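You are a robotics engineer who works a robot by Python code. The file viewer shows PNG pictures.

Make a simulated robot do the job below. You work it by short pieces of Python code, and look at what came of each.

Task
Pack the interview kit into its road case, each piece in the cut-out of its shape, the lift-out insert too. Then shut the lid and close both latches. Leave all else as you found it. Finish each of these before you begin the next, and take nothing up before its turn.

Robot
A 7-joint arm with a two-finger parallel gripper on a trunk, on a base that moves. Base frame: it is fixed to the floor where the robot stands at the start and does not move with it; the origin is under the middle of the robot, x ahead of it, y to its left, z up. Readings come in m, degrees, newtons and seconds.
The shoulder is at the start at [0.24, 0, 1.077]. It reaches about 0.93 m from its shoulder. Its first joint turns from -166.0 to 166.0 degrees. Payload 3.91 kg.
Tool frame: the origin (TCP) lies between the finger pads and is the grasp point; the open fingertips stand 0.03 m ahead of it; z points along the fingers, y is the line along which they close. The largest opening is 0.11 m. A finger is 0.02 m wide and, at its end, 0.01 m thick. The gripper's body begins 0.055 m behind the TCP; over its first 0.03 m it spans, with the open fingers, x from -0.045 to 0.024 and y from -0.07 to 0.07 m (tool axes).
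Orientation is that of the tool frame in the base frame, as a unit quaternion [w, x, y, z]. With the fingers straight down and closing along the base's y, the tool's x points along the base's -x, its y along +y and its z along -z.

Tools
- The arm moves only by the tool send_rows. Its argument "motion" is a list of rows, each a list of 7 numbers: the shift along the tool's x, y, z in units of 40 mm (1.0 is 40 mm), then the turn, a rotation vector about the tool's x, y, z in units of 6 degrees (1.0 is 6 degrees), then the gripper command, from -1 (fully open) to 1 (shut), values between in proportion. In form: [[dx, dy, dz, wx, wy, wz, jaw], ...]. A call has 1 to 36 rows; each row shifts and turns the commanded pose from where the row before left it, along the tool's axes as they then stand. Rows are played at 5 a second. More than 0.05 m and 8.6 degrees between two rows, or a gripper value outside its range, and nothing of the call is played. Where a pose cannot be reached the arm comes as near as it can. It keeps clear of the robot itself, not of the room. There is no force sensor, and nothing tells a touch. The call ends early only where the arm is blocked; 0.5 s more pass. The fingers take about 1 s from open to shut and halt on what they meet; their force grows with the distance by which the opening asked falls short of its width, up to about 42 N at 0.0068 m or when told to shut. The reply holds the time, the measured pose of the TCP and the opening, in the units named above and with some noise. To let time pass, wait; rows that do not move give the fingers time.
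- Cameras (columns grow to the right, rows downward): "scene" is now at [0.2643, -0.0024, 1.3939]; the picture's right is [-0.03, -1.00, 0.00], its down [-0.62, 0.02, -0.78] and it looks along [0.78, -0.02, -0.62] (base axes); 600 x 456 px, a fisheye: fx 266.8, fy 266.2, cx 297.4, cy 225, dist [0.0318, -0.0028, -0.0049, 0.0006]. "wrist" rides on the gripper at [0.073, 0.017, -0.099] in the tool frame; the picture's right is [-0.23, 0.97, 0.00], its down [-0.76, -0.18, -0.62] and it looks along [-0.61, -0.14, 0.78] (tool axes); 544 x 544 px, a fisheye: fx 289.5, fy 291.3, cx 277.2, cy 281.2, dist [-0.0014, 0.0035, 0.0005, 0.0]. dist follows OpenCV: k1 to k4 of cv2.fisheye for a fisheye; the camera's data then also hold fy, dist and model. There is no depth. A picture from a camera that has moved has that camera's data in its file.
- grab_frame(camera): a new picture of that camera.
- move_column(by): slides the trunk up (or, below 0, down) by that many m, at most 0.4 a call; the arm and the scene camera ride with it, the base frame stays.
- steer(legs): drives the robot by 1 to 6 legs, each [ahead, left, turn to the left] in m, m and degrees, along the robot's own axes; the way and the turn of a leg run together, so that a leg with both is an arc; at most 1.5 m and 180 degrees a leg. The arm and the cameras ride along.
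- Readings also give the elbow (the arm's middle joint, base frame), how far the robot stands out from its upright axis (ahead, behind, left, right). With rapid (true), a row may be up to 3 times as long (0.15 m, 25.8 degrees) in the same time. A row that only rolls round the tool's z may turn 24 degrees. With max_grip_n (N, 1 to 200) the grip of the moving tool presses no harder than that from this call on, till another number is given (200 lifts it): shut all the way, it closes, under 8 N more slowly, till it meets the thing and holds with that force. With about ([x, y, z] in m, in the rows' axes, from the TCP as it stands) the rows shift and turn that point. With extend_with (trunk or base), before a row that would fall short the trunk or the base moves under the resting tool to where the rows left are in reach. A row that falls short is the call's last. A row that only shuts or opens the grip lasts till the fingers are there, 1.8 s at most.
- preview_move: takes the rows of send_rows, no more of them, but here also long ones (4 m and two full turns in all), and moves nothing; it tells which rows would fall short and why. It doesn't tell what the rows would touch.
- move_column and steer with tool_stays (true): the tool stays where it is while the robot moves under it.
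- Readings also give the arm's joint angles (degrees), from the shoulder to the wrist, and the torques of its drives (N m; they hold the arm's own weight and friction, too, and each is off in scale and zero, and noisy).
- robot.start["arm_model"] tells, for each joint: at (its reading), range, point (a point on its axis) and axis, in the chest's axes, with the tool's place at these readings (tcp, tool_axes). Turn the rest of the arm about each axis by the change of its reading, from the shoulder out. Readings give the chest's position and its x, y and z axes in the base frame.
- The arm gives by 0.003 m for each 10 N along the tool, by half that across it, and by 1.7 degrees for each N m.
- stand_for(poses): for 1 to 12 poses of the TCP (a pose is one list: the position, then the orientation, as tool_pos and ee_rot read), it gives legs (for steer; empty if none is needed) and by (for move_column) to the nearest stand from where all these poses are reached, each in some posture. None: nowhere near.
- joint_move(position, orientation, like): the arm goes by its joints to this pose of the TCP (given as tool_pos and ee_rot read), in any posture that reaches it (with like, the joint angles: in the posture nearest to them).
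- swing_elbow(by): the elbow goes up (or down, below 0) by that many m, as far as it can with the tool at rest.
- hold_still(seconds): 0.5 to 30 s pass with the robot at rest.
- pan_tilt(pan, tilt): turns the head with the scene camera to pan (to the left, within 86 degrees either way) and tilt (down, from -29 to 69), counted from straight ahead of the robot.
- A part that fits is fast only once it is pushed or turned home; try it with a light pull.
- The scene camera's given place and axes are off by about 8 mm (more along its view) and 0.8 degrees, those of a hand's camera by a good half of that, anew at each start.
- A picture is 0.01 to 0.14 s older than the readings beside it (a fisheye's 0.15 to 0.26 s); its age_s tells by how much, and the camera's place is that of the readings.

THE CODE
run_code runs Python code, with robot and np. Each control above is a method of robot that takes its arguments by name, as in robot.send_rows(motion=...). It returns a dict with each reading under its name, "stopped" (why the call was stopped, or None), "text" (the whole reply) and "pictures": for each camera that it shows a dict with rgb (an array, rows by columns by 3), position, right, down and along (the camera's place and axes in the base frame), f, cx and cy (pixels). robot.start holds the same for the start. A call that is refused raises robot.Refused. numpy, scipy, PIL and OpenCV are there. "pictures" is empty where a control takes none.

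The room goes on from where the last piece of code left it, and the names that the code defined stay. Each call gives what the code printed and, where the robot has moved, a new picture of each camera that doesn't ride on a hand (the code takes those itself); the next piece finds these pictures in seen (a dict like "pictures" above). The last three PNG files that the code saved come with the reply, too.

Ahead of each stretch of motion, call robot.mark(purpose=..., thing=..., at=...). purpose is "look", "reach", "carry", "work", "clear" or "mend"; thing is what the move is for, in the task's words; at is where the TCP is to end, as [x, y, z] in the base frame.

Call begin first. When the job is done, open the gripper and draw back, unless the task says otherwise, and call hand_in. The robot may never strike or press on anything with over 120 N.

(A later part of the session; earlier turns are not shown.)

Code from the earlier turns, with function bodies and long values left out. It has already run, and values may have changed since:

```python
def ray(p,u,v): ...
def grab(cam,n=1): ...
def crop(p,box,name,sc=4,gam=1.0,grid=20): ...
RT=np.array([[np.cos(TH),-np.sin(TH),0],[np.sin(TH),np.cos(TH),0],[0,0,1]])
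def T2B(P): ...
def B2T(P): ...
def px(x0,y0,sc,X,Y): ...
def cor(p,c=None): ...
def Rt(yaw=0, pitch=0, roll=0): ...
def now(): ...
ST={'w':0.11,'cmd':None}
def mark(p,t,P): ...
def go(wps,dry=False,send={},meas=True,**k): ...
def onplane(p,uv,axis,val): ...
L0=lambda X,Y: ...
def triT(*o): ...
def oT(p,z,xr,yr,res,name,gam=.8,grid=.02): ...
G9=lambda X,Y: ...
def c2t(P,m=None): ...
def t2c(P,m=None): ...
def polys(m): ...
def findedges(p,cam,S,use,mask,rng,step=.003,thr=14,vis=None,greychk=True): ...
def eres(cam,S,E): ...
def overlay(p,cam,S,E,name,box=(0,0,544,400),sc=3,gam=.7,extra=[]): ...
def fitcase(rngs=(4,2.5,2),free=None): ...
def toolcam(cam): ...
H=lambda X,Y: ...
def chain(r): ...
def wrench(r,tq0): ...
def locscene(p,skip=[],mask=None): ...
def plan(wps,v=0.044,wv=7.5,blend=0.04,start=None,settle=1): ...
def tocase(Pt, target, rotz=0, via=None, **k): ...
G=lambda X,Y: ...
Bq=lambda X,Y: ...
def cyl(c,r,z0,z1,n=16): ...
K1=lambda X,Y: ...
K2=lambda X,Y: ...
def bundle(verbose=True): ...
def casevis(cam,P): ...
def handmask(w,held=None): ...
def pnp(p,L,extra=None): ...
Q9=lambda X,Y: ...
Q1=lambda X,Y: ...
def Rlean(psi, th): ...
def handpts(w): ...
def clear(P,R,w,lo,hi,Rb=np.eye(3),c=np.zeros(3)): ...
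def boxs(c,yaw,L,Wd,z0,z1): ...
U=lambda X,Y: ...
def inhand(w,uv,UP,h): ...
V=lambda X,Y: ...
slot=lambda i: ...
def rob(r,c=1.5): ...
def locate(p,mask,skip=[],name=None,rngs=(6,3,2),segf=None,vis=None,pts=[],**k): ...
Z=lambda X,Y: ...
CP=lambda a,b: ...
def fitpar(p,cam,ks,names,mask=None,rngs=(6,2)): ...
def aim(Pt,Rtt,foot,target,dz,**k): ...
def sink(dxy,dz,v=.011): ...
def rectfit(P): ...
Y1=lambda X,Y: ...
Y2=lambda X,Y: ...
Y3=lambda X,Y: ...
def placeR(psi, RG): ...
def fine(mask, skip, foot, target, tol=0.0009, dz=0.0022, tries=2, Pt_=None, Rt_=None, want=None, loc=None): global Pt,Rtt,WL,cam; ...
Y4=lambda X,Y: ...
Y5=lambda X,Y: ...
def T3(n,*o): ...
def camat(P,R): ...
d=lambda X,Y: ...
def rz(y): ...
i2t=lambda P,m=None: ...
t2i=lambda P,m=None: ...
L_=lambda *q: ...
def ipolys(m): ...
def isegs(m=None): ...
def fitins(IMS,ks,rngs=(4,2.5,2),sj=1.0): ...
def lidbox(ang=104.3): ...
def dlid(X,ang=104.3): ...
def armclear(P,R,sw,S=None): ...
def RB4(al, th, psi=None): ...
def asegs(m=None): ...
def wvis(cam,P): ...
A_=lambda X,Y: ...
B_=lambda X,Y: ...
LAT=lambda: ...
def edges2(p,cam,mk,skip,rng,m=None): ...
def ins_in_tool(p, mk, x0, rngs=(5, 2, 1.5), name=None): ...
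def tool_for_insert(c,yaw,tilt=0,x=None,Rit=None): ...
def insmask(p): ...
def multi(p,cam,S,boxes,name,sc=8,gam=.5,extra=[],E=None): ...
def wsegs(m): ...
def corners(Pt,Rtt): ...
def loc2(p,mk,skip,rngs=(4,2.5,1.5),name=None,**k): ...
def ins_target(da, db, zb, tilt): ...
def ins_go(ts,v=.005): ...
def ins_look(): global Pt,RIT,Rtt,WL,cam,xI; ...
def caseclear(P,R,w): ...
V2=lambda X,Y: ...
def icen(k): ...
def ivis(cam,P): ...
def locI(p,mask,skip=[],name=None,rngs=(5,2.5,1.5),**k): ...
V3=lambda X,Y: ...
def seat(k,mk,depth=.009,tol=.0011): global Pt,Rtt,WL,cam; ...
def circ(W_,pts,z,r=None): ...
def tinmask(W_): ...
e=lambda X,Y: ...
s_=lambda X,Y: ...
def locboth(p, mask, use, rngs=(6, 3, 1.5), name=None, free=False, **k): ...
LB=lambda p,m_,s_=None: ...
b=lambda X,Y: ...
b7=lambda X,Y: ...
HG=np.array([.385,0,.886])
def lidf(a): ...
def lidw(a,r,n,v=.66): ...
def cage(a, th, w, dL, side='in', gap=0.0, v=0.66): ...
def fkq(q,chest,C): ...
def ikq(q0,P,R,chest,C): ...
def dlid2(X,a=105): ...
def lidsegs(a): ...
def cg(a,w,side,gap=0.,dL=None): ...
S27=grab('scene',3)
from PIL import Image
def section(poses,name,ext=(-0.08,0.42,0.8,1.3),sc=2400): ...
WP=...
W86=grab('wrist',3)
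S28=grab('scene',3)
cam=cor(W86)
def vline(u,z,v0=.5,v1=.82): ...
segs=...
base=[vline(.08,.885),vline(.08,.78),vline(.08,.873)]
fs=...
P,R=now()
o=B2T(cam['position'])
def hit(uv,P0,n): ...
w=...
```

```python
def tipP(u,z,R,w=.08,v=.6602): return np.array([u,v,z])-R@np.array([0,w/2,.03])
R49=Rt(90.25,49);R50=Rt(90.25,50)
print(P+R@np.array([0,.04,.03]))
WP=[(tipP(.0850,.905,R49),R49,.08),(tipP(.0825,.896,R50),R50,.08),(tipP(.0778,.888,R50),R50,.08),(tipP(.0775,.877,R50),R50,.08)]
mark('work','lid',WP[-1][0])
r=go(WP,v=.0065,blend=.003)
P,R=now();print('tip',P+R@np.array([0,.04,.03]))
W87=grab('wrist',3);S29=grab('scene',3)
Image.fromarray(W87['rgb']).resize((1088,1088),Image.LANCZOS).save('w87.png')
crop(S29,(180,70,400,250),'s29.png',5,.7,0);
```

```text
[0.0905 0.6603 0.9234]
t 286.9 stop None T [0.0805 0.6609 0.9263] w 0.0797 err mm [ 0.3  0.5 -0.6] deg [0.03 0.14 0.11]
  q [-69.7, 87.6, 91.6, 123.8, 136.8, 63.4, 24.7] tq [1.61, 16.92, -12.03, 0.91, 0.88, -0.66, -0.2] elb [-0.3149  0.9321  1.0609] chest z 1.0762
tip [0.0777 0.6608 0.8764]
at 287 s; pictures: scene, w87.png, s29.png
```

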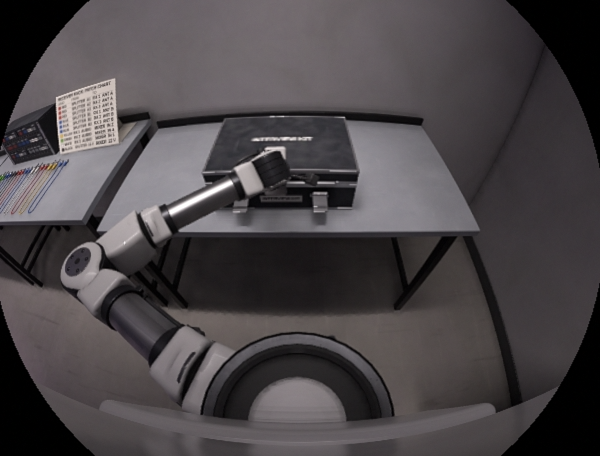

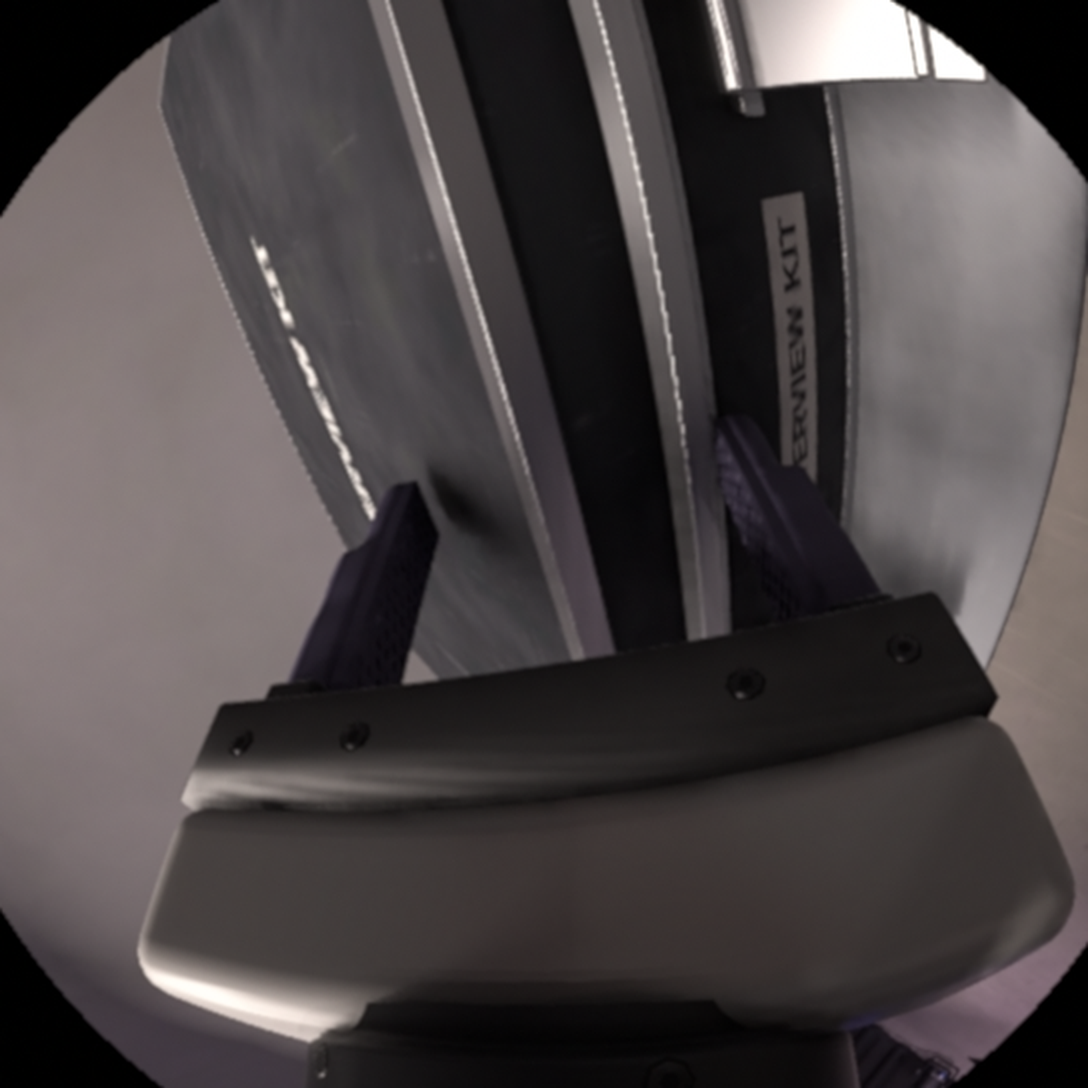

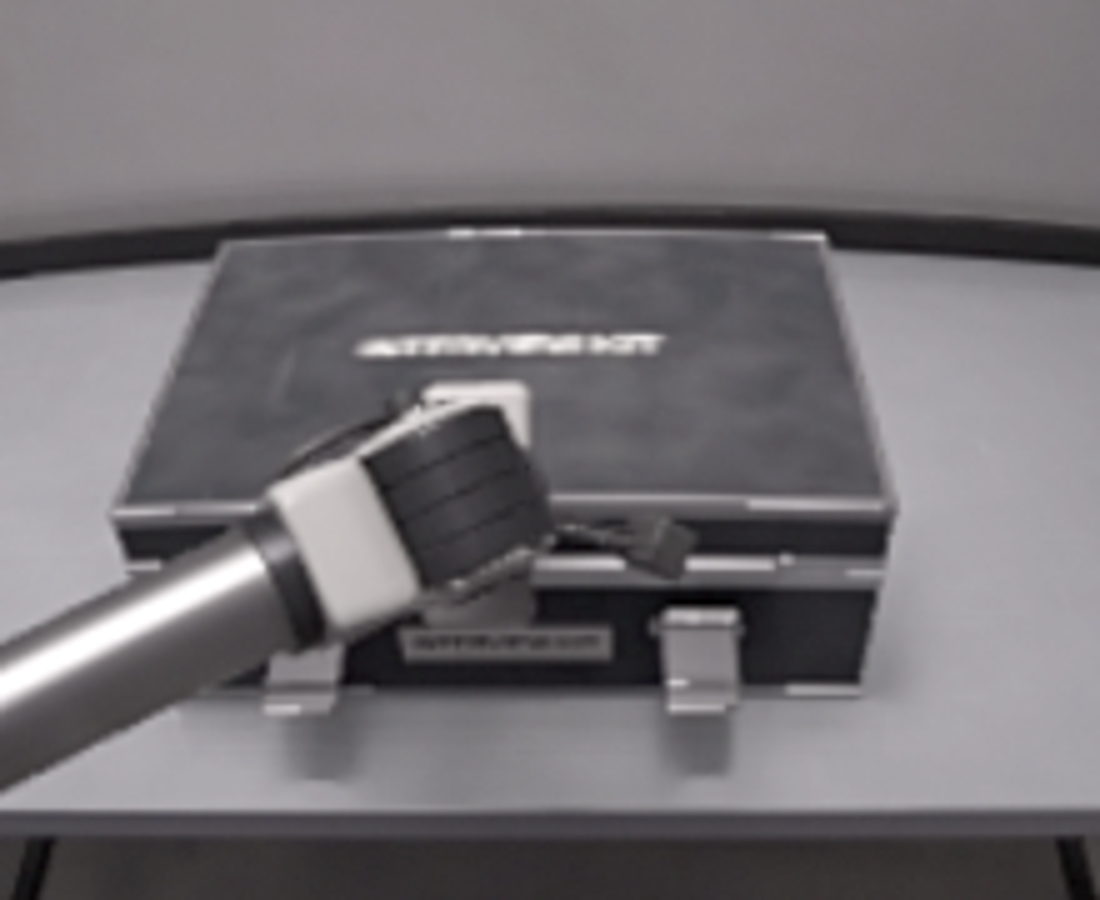

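```python
crop(W87,(330,0,520,80),'a.png',7,1.0,0);crop(W86,(390,0,530,80),'b.png',7,1.0,0);crop(S29,(295,180,345,220),'c.png',20,.8,0);
cam=cor(W87)
segs=T2B(c2t(np.array([[lidw(0,r,n,.50),lidw(0,r,n,.82)] for r,n in [(.312,-.002),(.312,.007),(.304,.007),(.304,.046)]])))
overlay(W87,cam,segs,None,'ov.png',box=(170,0,500,340),sc=4,gam=.6,extra=[base])
```

```text
at 287 s; pictures: b.png, c.png, ov.png
```

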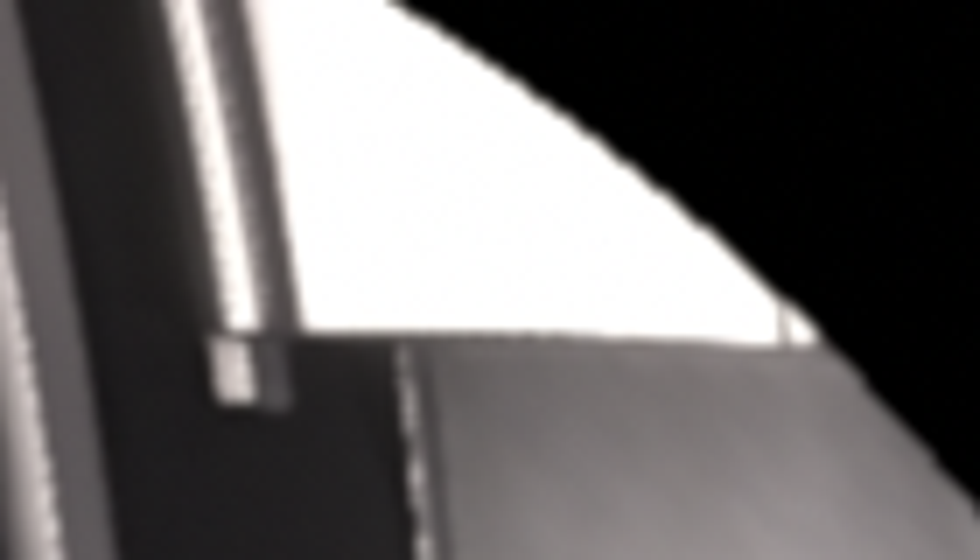

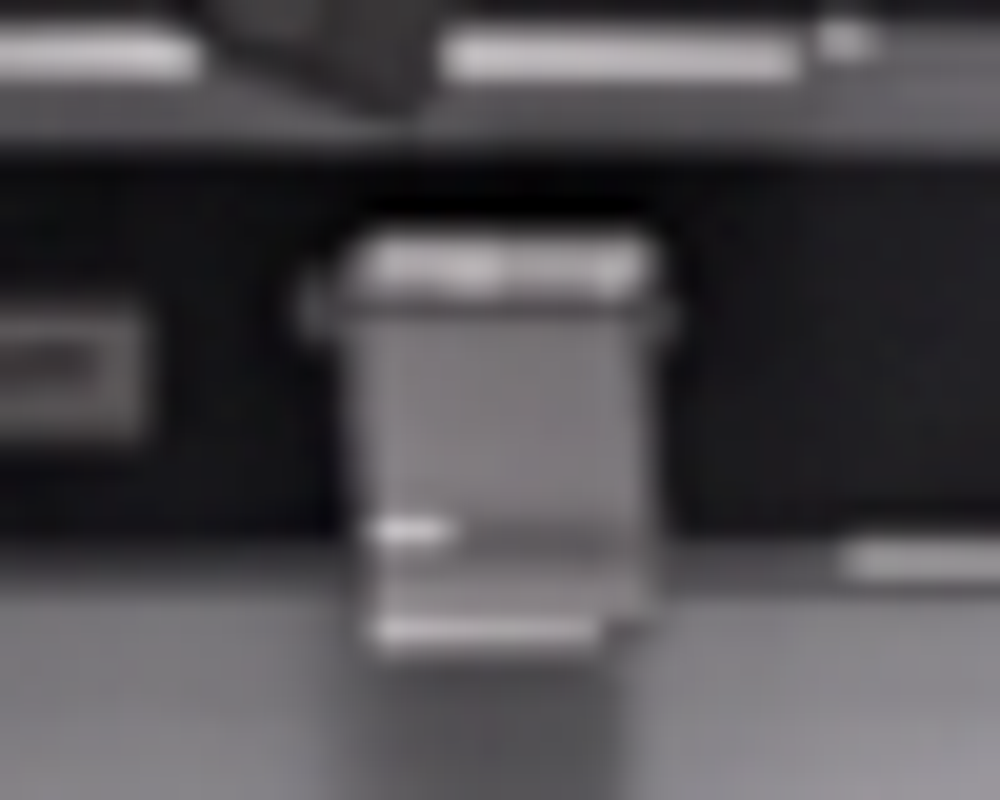

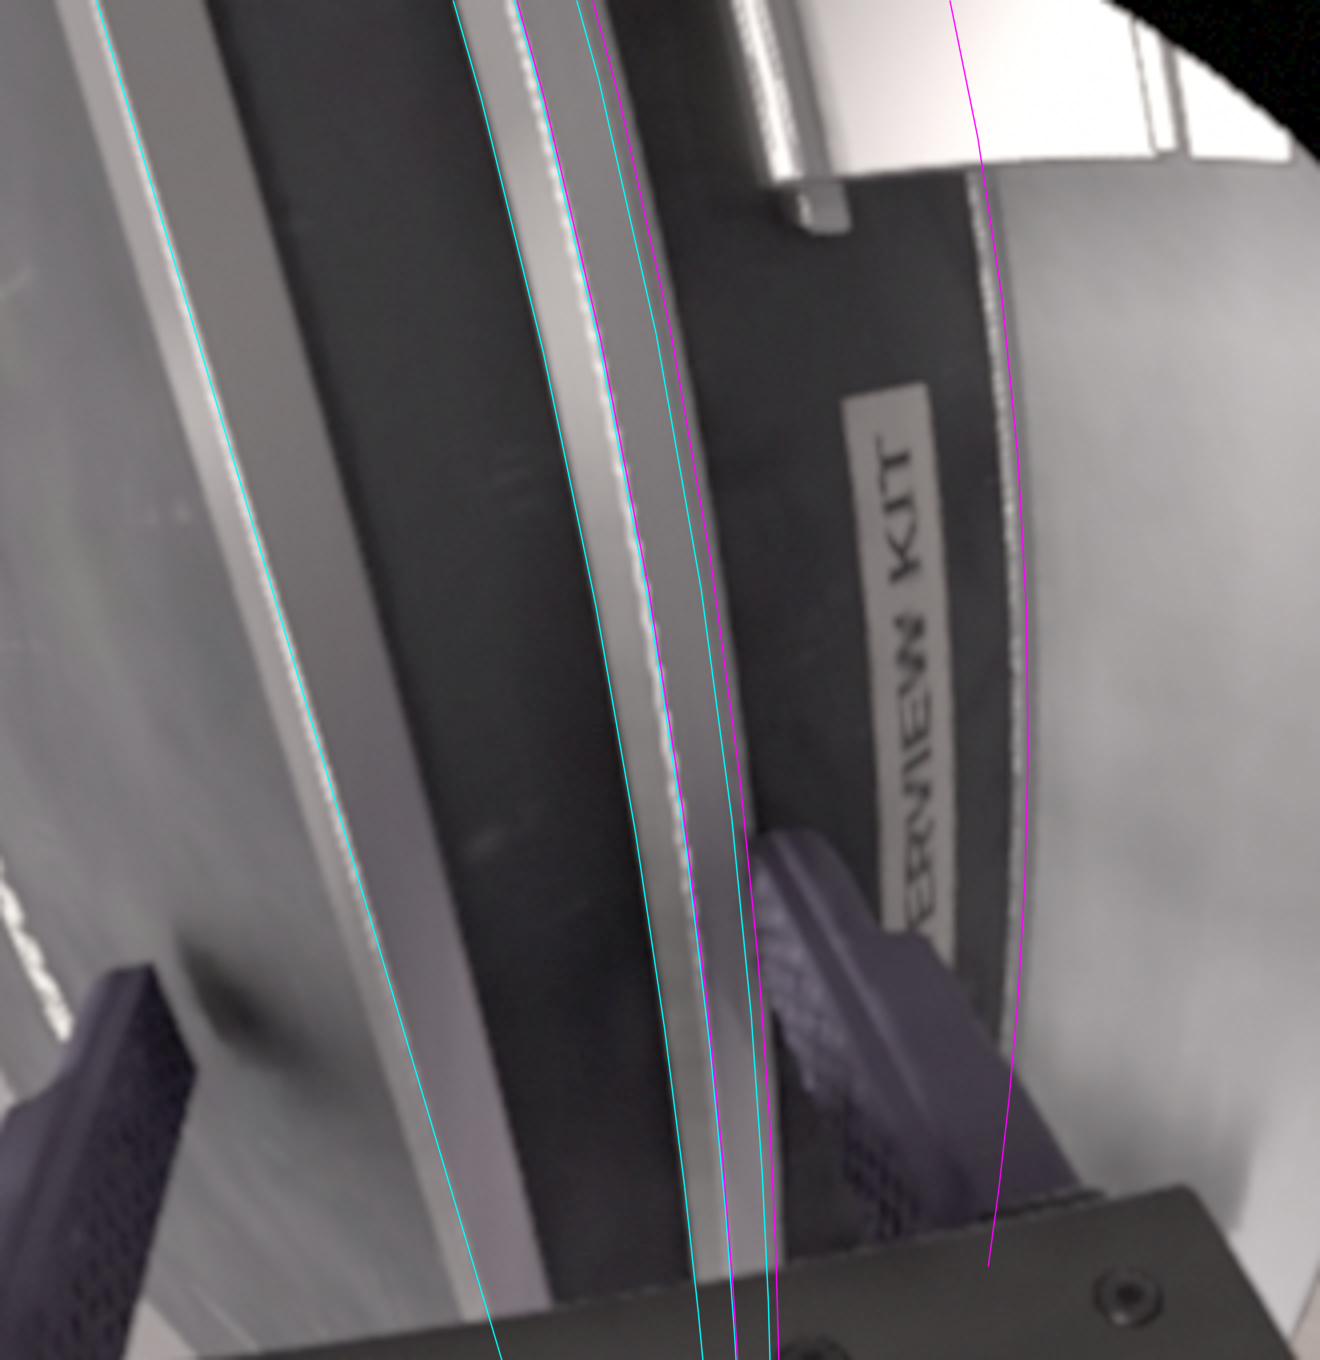

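```python
A=lambda X,Y:(W87,px(170,0,4,X,Y));B=lambda X,Y:(W86,px(390,0,7,X,Y));S=lambda X,Y:(S29,px(295,180,20,X,Y))
T3('pin end',A(826,232),B(252,405))
T3('pin end+s',A(826,232),B(252,405),S(300,308))
T3('root',A(838,175),B(303,330))
T3('root+s',A(838,175),B(303,330),S(350,318))
T3('ridge',A(1157,152),B(783,343))
T3('ridge+s',A(1157,152),B(783,343),S(372,525))
T3('tip',A(1290,161),S(372,630))
T3('block',A(778,183),B(228,332))
for nm,o in [('tip',A(1290,161)),('ridge',A(1165,150)),('root',A(838,175)),('block',A(778,183))]:
    print(nm,[np.round(onplane(o[0],o[1],1,v),4) for v in (.566,.568,.570)])
# scene, both latches
crop(S29,(225,180,275,220),'c.png',20,.8,0);crop(S27,(225,180,275,220),'d.png',20,.8,0);
```

```text
pin end [0.0825 0.5751 0.832 ] [[-0.1, -0.4], [0.0, 0.3]]
pin end+s [0.0746 0.576  0.849 ] [[-4.3, 0.1], [2.1, 0.8], [0.1, 0.3]]
root [0.0722 0.5684 0.8434] [[-0.0, -0.0], [0.0, 0.0]]
root+s [0.0672 0.5695 0.8548] [[-3.2, 0.3], [1.6, 0.4], [0.1, 0.2]]
ridge [0.0291 0.5685 0.8476] [[-0.0, 0.1], [0.0, -0.1]]
ridge+s [0.0275 0.5688 0.8556] [[-2.0, -1.1], [0.9, -0.5], [-0.3, 0.1]]
tip [0.0142 0.5687 0.8497] [[-0.2, -1.2], [-0.2, 0.0]]
block [0.0764 0.569  0.8511] [[-0.0, -0.2], [0.0, 0.2]]
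tip [array([0.0199, 0.566 , 0.8185]), array([0.0163, 0.568 , 0.8381]), array([0.0126, 0.57  , 0.8578])]
ridge [array([0.034 , 0.566 , 0.8271]), array([0.0287, 0.568 , 0.8457]), array([0.0234, 0.57  , 0.8644])]
root [array([0.0859, 0.566 , 0.8201]), array([0.0745, 0.568 , 0.8395]), array([0.063, 0.57 , 0.859])]
block [array([0.0965, 0.566 , 0.8204]), array([0.0838, 0.568 , 0.8399]), array([0.071 , 0.57  , 0.8593])]
at 287 s; pictures: c.png, d.png
```

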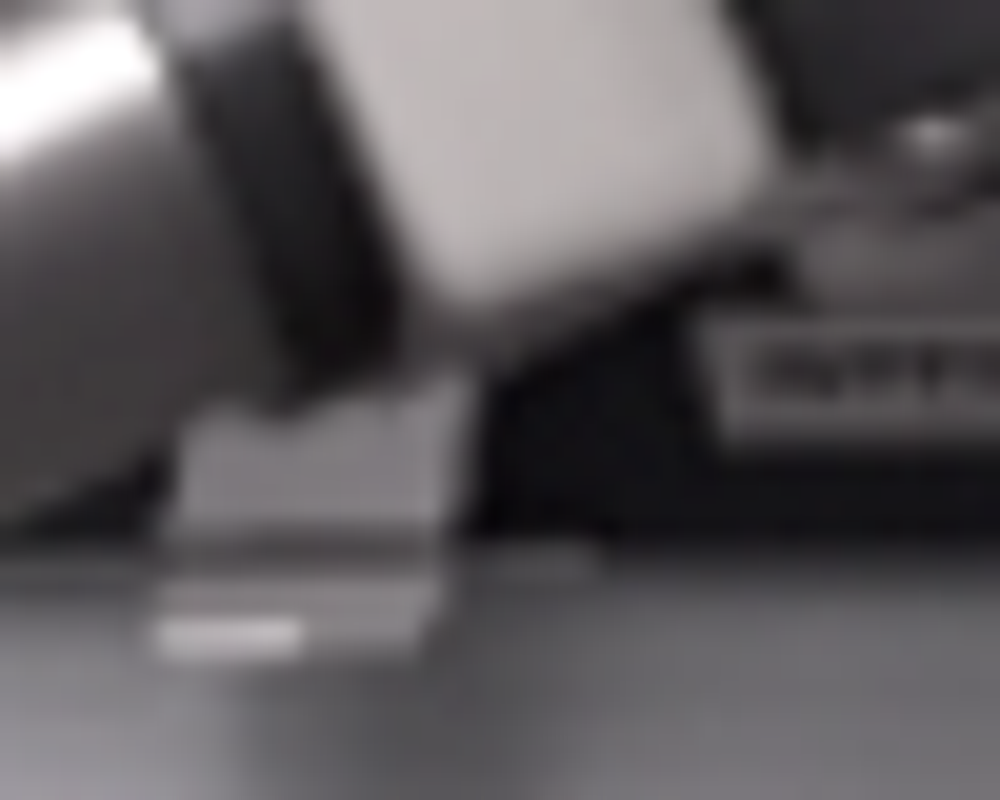

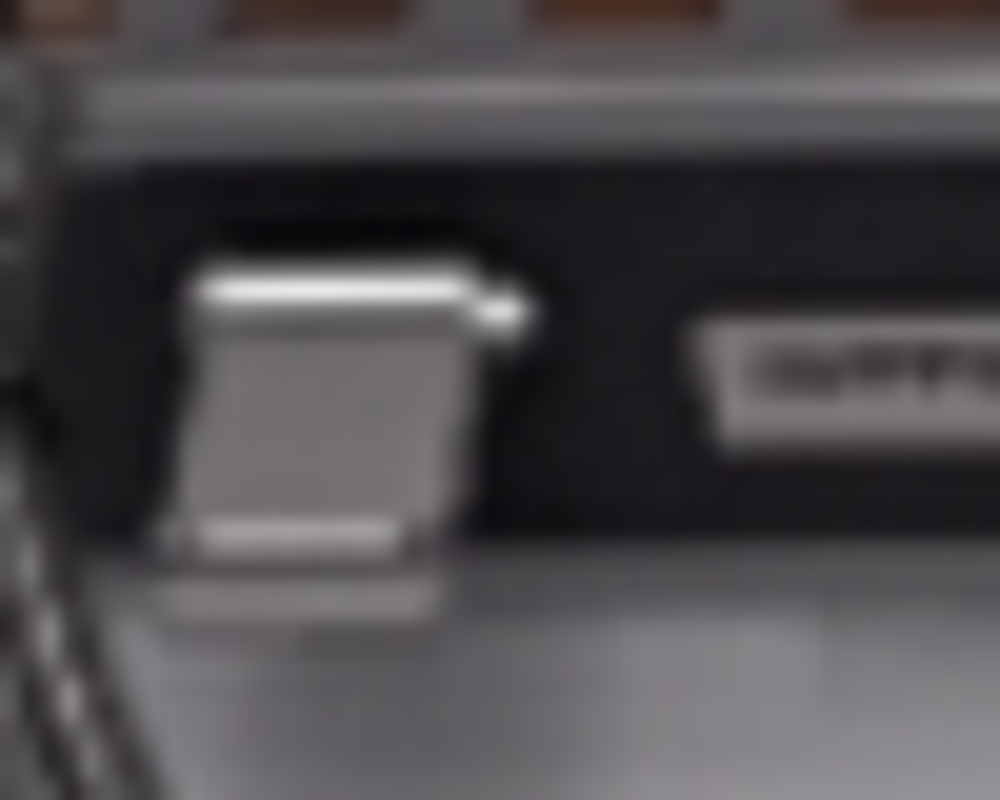

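```python
for nm,p,x0,XY in [('L tip l',S27,225,(160,610)),('L tip r',S27,225,(440,610)),('L root l',S27,225,(195,335)),('L root r',S27,225,(480,335)),('R tip l',S29,295,(368,620)),('R tip r',S29,295,(655,620)),('R root l',S29,295,(348,318)),('R root r',S29,295,(645,318))]:
    print(nm,np.round(onplane(p,px(x0,180,20,*XY),2,.85),4))
def cP(u,v,z,R): return np.array([u,v,z])-R@np.array([0,-.009,.03])
RL=Rt(90.25,52)
VL,VR=.771,.549
P,R=now()
WP=[(P+[-.06,.012,.018],R50,.08),(cP(-.012,VL-.025,.875,RL),RL,0.),(cP(-.004,VL,.832,RL),RL,0.),(cP(.022,VL,.828,RL),RL,0.)]
go(WP,v=.035,blend=.025,dry=True)
for p,Rr in ST['poses']:print(np.round(p+Rr@np.array([0,-.009,.03]),4))
def arc(v,R,phis,rho=(.042,.05),h=(.072,.85),t=.004):
    L=[]
    for f in phis:
        a=np.radians(f);ro=np.interp(f,[0,45,90],[rho[0],rho[0]+.002,rho[1]])
        L.append((cP(h[0]-ro*np.cos(a)-t*np.sin(a),v,h[1]+ro*np.sin(a)-t*np.cos(a),R),R,0.))
    return L
full=WP+arc(VL,RL,[0,30,60,90])+[(cP(.02,VL,.90,RL),RL,0.),(cP(-.012,VR+.04,.875,RL),RL,0.),(cP(-.004,VR,.832,RL),RL,0.),(cP(.022,VR,.828,RL),RL,0.)]+arc(VR,RL,[0,30,60,90])
go(full,v=.044,blend=.02,dry=True)
```

```text
L tip l [0.0185 0.7872 0.85  ]
L tip r [0.0181 0.7479 0.85  ]
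L root l [0.0716 0.7911 0.85  ]
L root r [0.0707 0.7492 0.85  ]
R tip l [0.0158 0.5687 0.85  ]
R tip r [0.0159 0.5302 0.85  ]
R root l [0.073  0.5697 0.85  ]
R root r [0.0732 0.5277 0.85  ]
11 every row is in reach
[0.0914 0.6646 0.9192]
[0.0622 0.6711 0.9271]
[0.0393 0.6852 0.9222]
[0.0218 0.7057 0.9064]
[0.0044 0.7264 0.8903]
[-0.0079  0.746   0.8718]
[-0.0067  0.7625  0.8466]
[0.0045 0.7708 0.8311]
[0.0182 0.771  0.8286]
[0.022 0.771 0.828]
21 every row is in reach
at 287 s; pictures: scene
```

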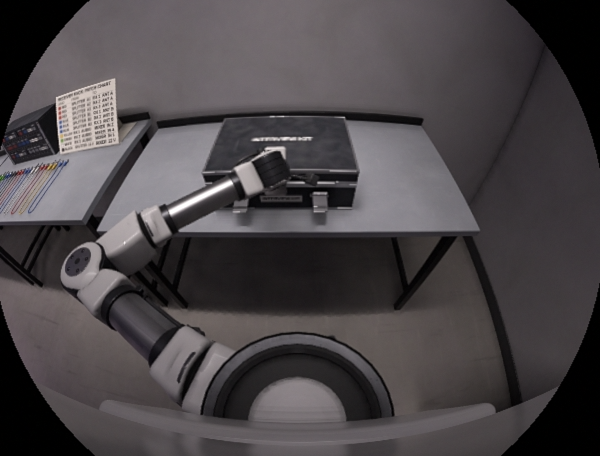

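```python
VL=.770
WP=[(P+[-.06,.012,.018],R50,.08),(cP(-.012,VL-.025,.875,RL),RL,0.),(cP(-.005,VL,.832,RL),RL,0.),(cP(.022,VL,.828,RL),RL,0.)]
mark('reach','left latch',WP[-1][0])
r=go(WP,v=.03,blend=.025)
W88=grab('wrist',3);S30=grab('scene',3)
Image.fromarray(W88['rgb']).resize((1088,1088),Image.LANCZOS).save('w88.png')
crop(S30,(180,70,400,250),'s30.png',5,.7,0);
```

```text
t 289.5 stop None T [-0.006   0.7683  0.8393] w 0.0 err mm [ 1.2 -1.7 -0.1] deg [-0.52  0.34 -0.09]
  q [-95.3, 80.1, 105.2, 130.8, 147.5, 47.6, 34.4] tq [1.65, 14.22, -11.17, 3.78, 0.74, -0.8, -0.18] elb [-0.4717  0.9593  1.0084] chest z 1.0762
at 289 s; pictures: scene, w88.png, s30.png
```

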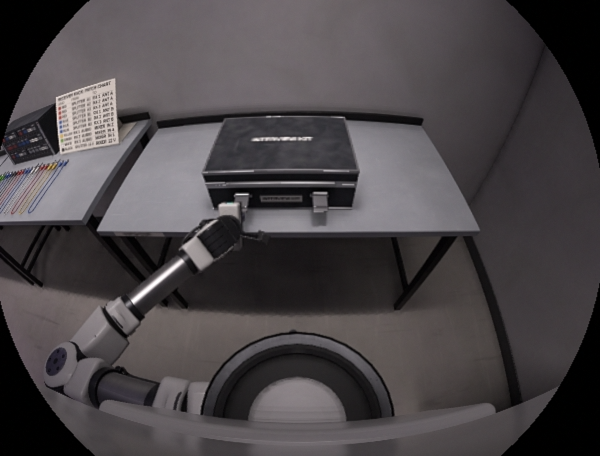

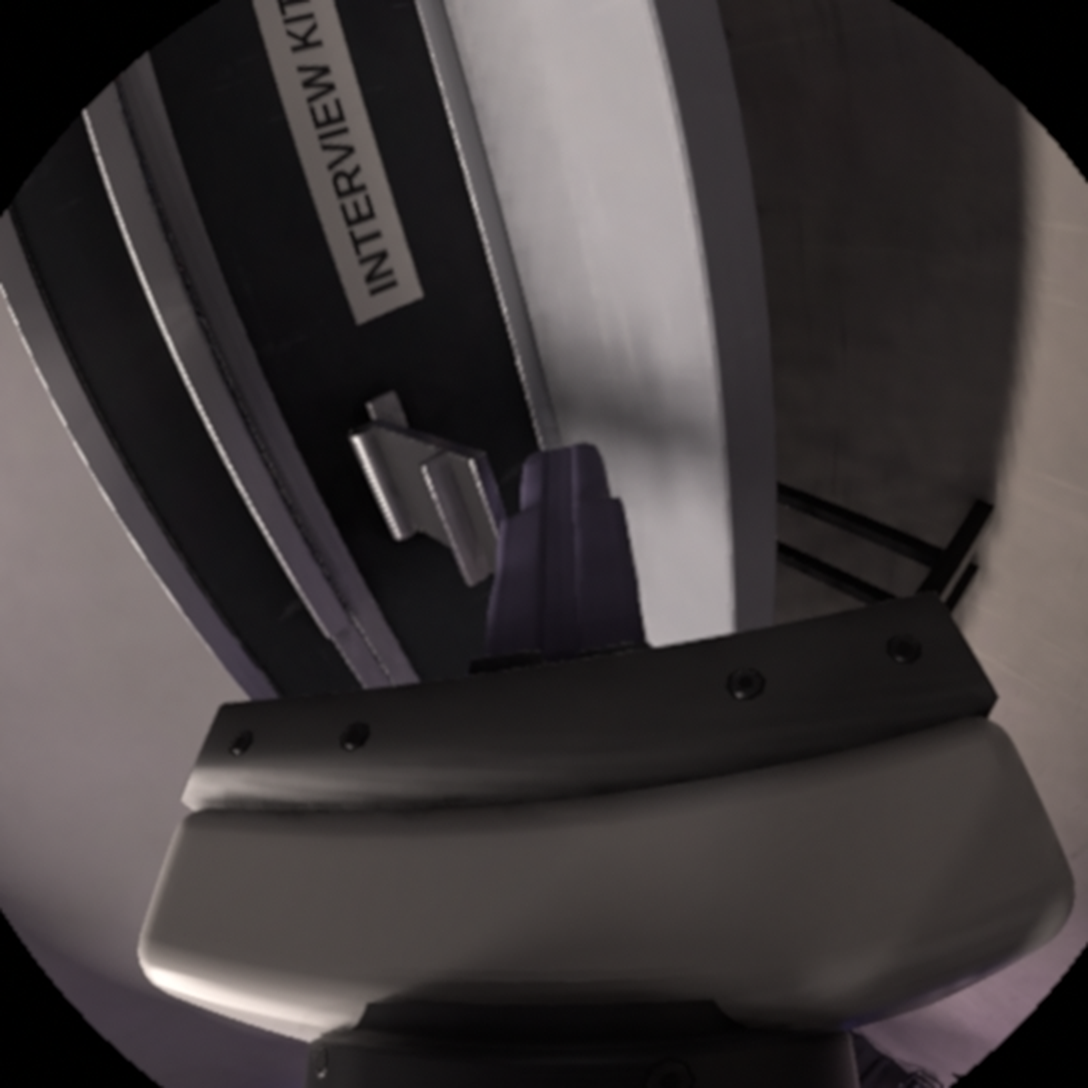

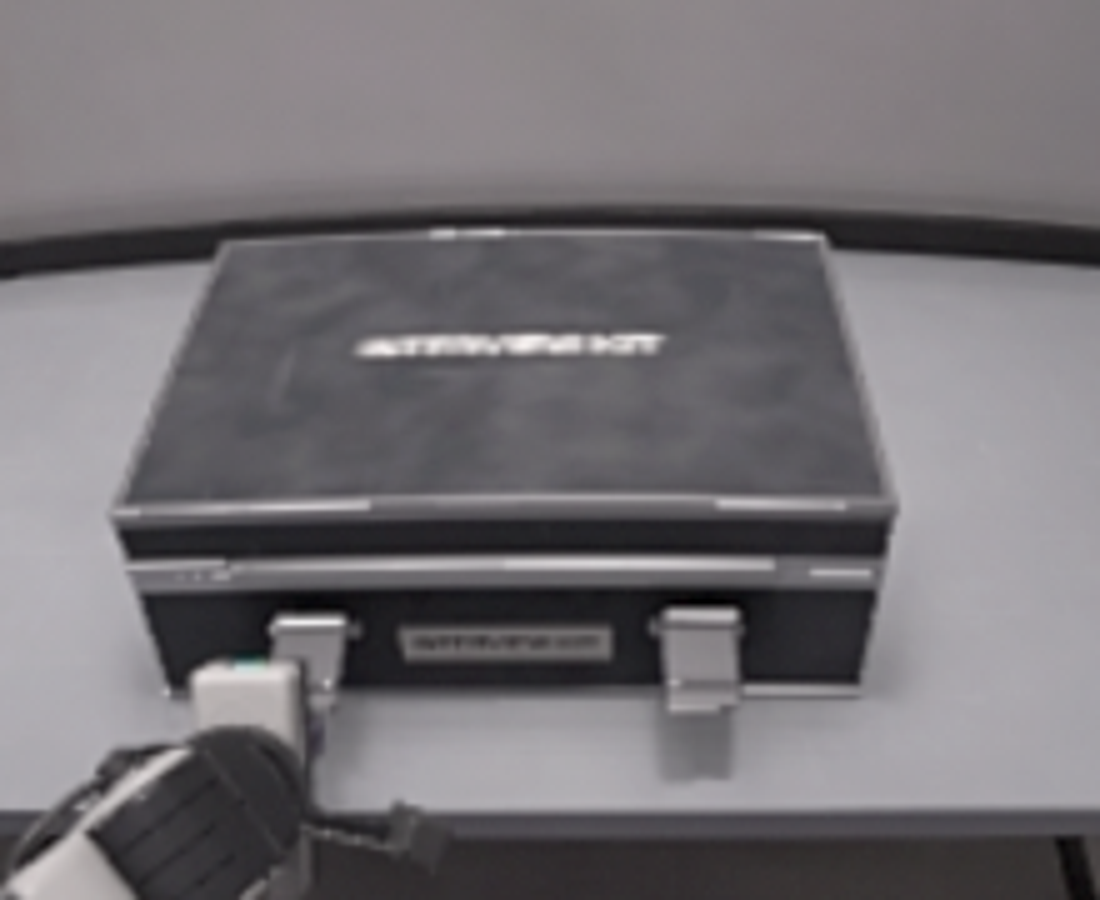

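```python
crop(W88,(150,170,330,340),'c.png',7,.55,0);
```

```text
at 289 s; pictures: c.png
```

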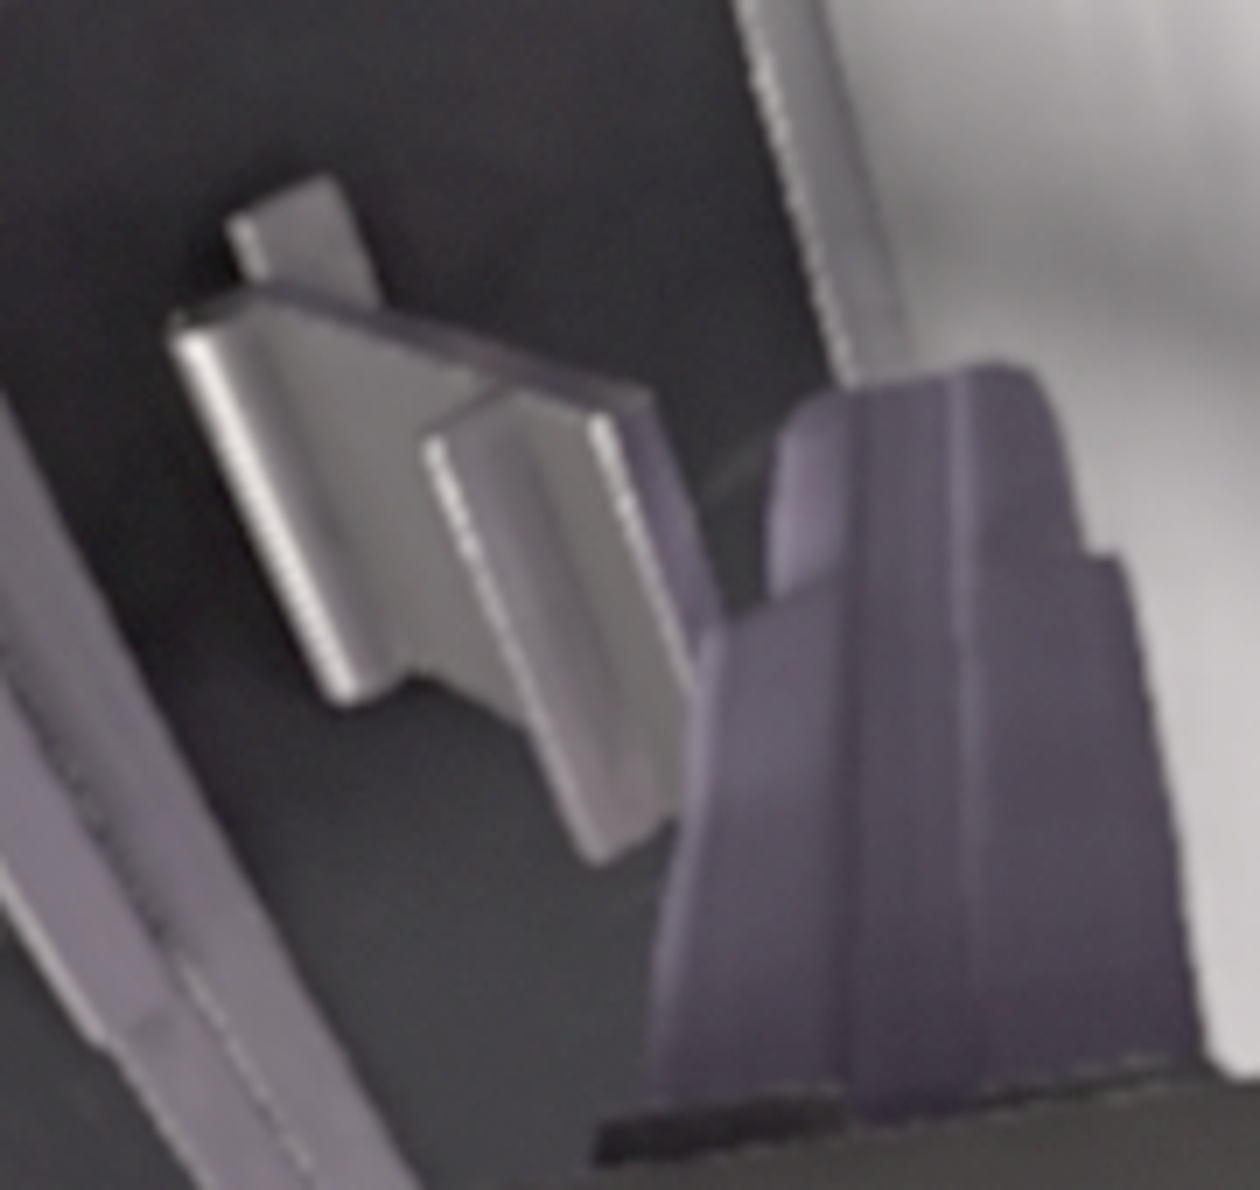

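```python
for nm,XY in [('tip bottom',(652,392)),('tip top',(600,418)),('hook top',(432,440)),('hook root',(510,390)),('plate root top',(262,297)),('barrel top',(178,335)),('plate bottom@bracket',(380,308))]:
    print(nm,[np.round(onplane(W88,px(150,170,7,*XY),1,v)[[0,2]],4) for v in (.748,.750,.752)])
for nm,XY in [('bracket top',(232,220)),('bracket bottom',(330,176))]:
    print(nm,[np.round(onplane(W88,px(150,170,7,*XY),0,u),4) for u in (.078,.074,.070)])
for nm,XY in [('barrel far',(345,703)),('hook far',(597,862))]:
    print(nm,[np.round(onplane(W88,px(150,170,7,*XY),1,v)[[0,2]],4) for v in (.788,.790,.792)])
P,R=now();print(P+R@np.array([0,-.009,.03]))
cam=cor(W88)
segs=T2B(c2t(np.array([[lidw(0,r,n,.50),lidw(0,r,n,.82)] for r,n in [(.312,-.002),(.312,.007),(.304,.007),(.304,.046)]])))
overlay(W88,cam,segs,None,'ov.png',box=(0,0,340,360),sc=4,gam=.6,extra=[base])
```

```text
tip bottom [array([0.0142, 0.8439]), array([0.0182, 0.8422]), array([0.0222, 0.8404])]
tip top [array([0.0146, 0.848 ]), array([0.0186, 0.8463]), array([0.0226, 0.8447])]
hook top [array([0.0244, 0.8563]), array([0.0287, 0.855 ]), array([0.0331, 0.8536])]
hook root [array([0.0254, 0.8493]), array([0.0298, 0.8477]), array([0.0342, 0.8461])]
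plate root top [array([0.0687, 0.8525]), array([0.0746, 0.851 ]), array([0.0805, 0.8495])]
barrel top [array([0.0704, 0.8605]), array([0.0763, 0.8593]), array([0.0823, 0.858 ])]
plate bottom@bracket [array([0.0521, 0.8478]), array([0.0575, 0.8462]), array([0.0628, 0.8445])]
bracket top [array([0.078 , 0.7431, 0.8501]), array([0.074 , 0.7419, 0.8511]), array([0.07  , 0.7408, 0.8521])]
bracket bottom [array([0.078 , 0.7436, 0.8398]), array([0.074 , 0.7424, 0.8411]), array([0.07  , 0.7412, 0.8423])]
barrel far [array([0.0687, 0.8604]), array([0.0722, 0.8597]), array([0.0757, 0.859 ])]
hook far [array([0.0262, 0.856 ]), array([0.0288, 0.8552]), array([0.0314, 0.8544])]
[0.0232 0.7681 0.8277]
at 289 s; pictures: ov.png
```

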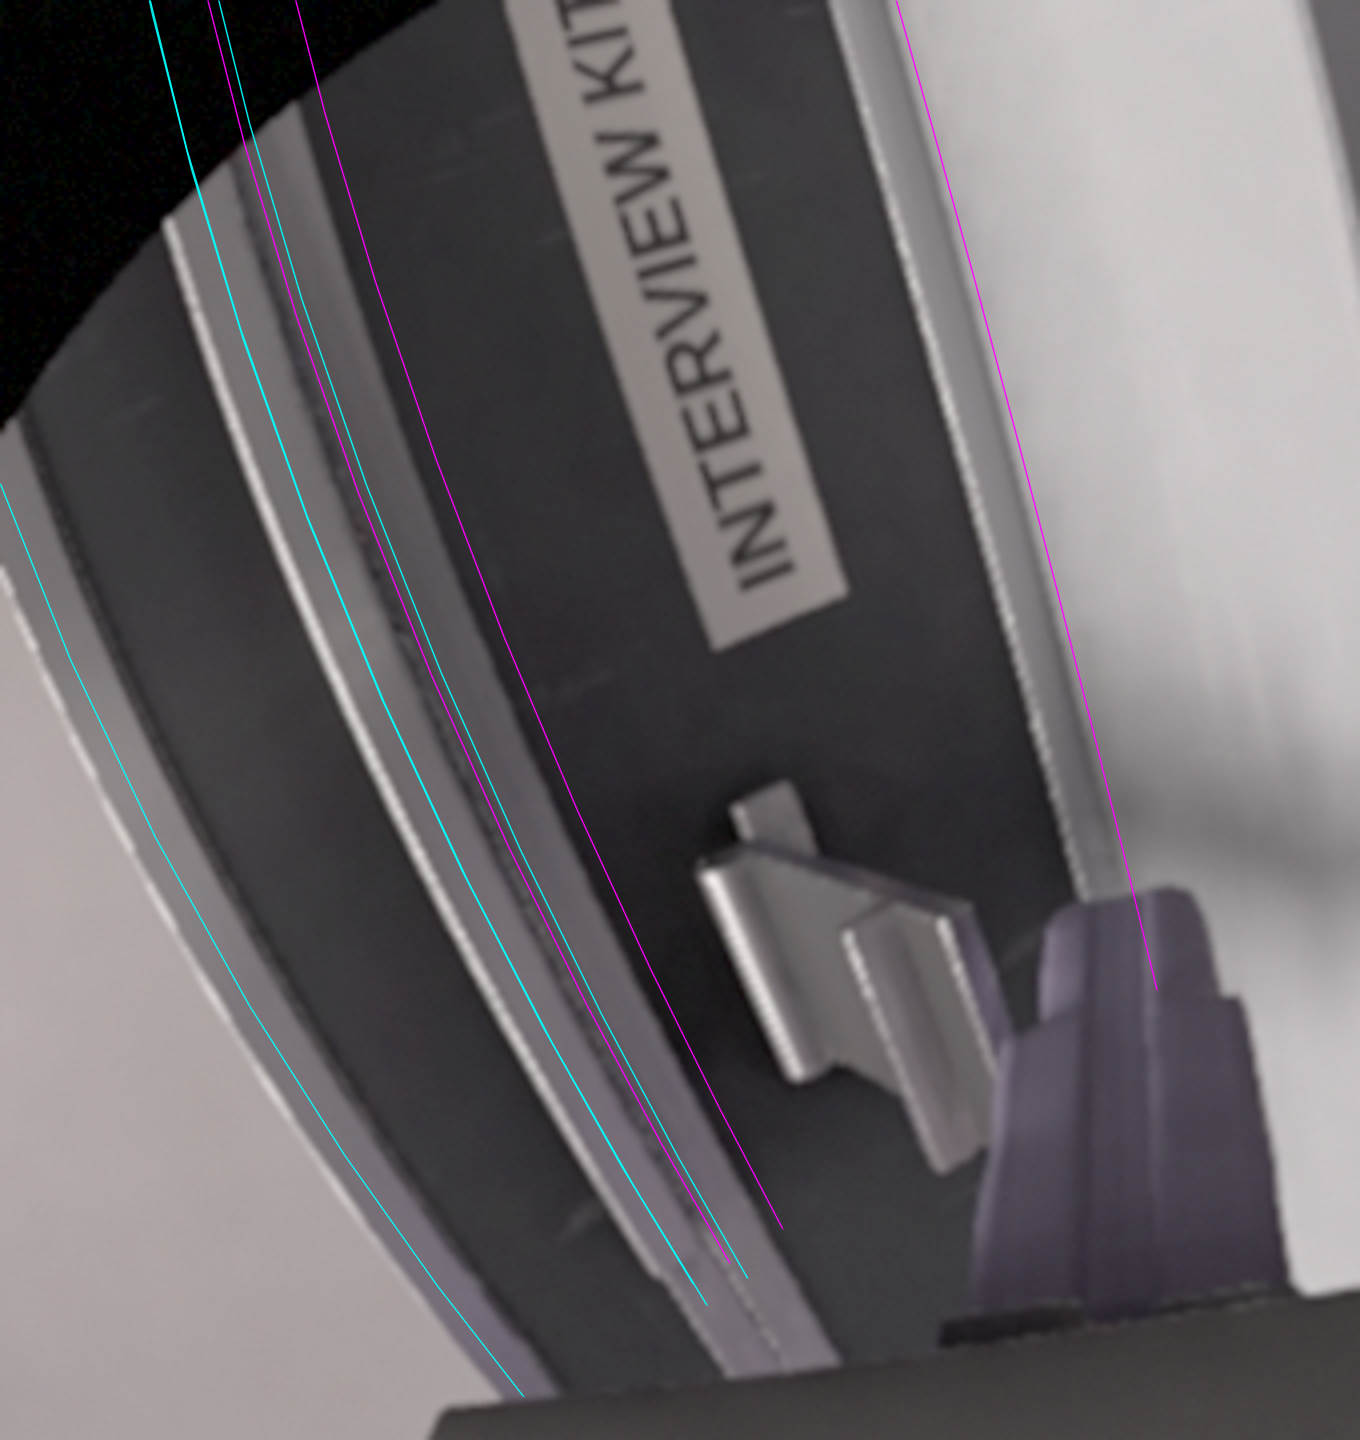

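```python
HL=(.073,.853)
WP=arc(VL,RL,[0,15,30,45,60,75,87],rho=(.044,.048),h=HL,t=.007)
for w_ in WP:print(np.round(w_[0]+RL@np.array([0,-.009,.03]),4))
mark('work','left latch',WP[-1][0])
r=go(WP,v=.011,blend=.005)
P,R=now();print(P+R@np.array([0,-.009,.03]))
W89=grab('wrist',3);S31=grab('scene',3)
crop(W89,(120,130,360,360),'c.png',5,.55,0);
crop(S31,(180,70,400,250),'s31.png',5,.7,0);
```

```text
[0.029 0.77  0.846]
[0.028  0.77   0.8578]
[0.0302 0.77   0.8696]
[0.0355 0.77   0.8806]
[0.0436 0.77   0.8899]
[0.054  0.77   0.8969]
[0.0635 0.77   0.9004]
t 291.9 stop None T [0.0329 0.7714 0.9136] w 0.0 err mm [-1.5  1.4  1.8] deg [ 0.08 -0.09  0.06]
  q [-89.2, 87.6, 95.3, 127.2, 135.2, 49.5, 35.4] tq [1.77, 16.07, -12.45, 1.63, 0.71, -0.81, -0.13] elb [-0.4318  0.965   1.0574] chest z 1.0762
[0.0621 0.7714 0.9022]
at 292 s; pictures: scene, c.png, s31.png
```

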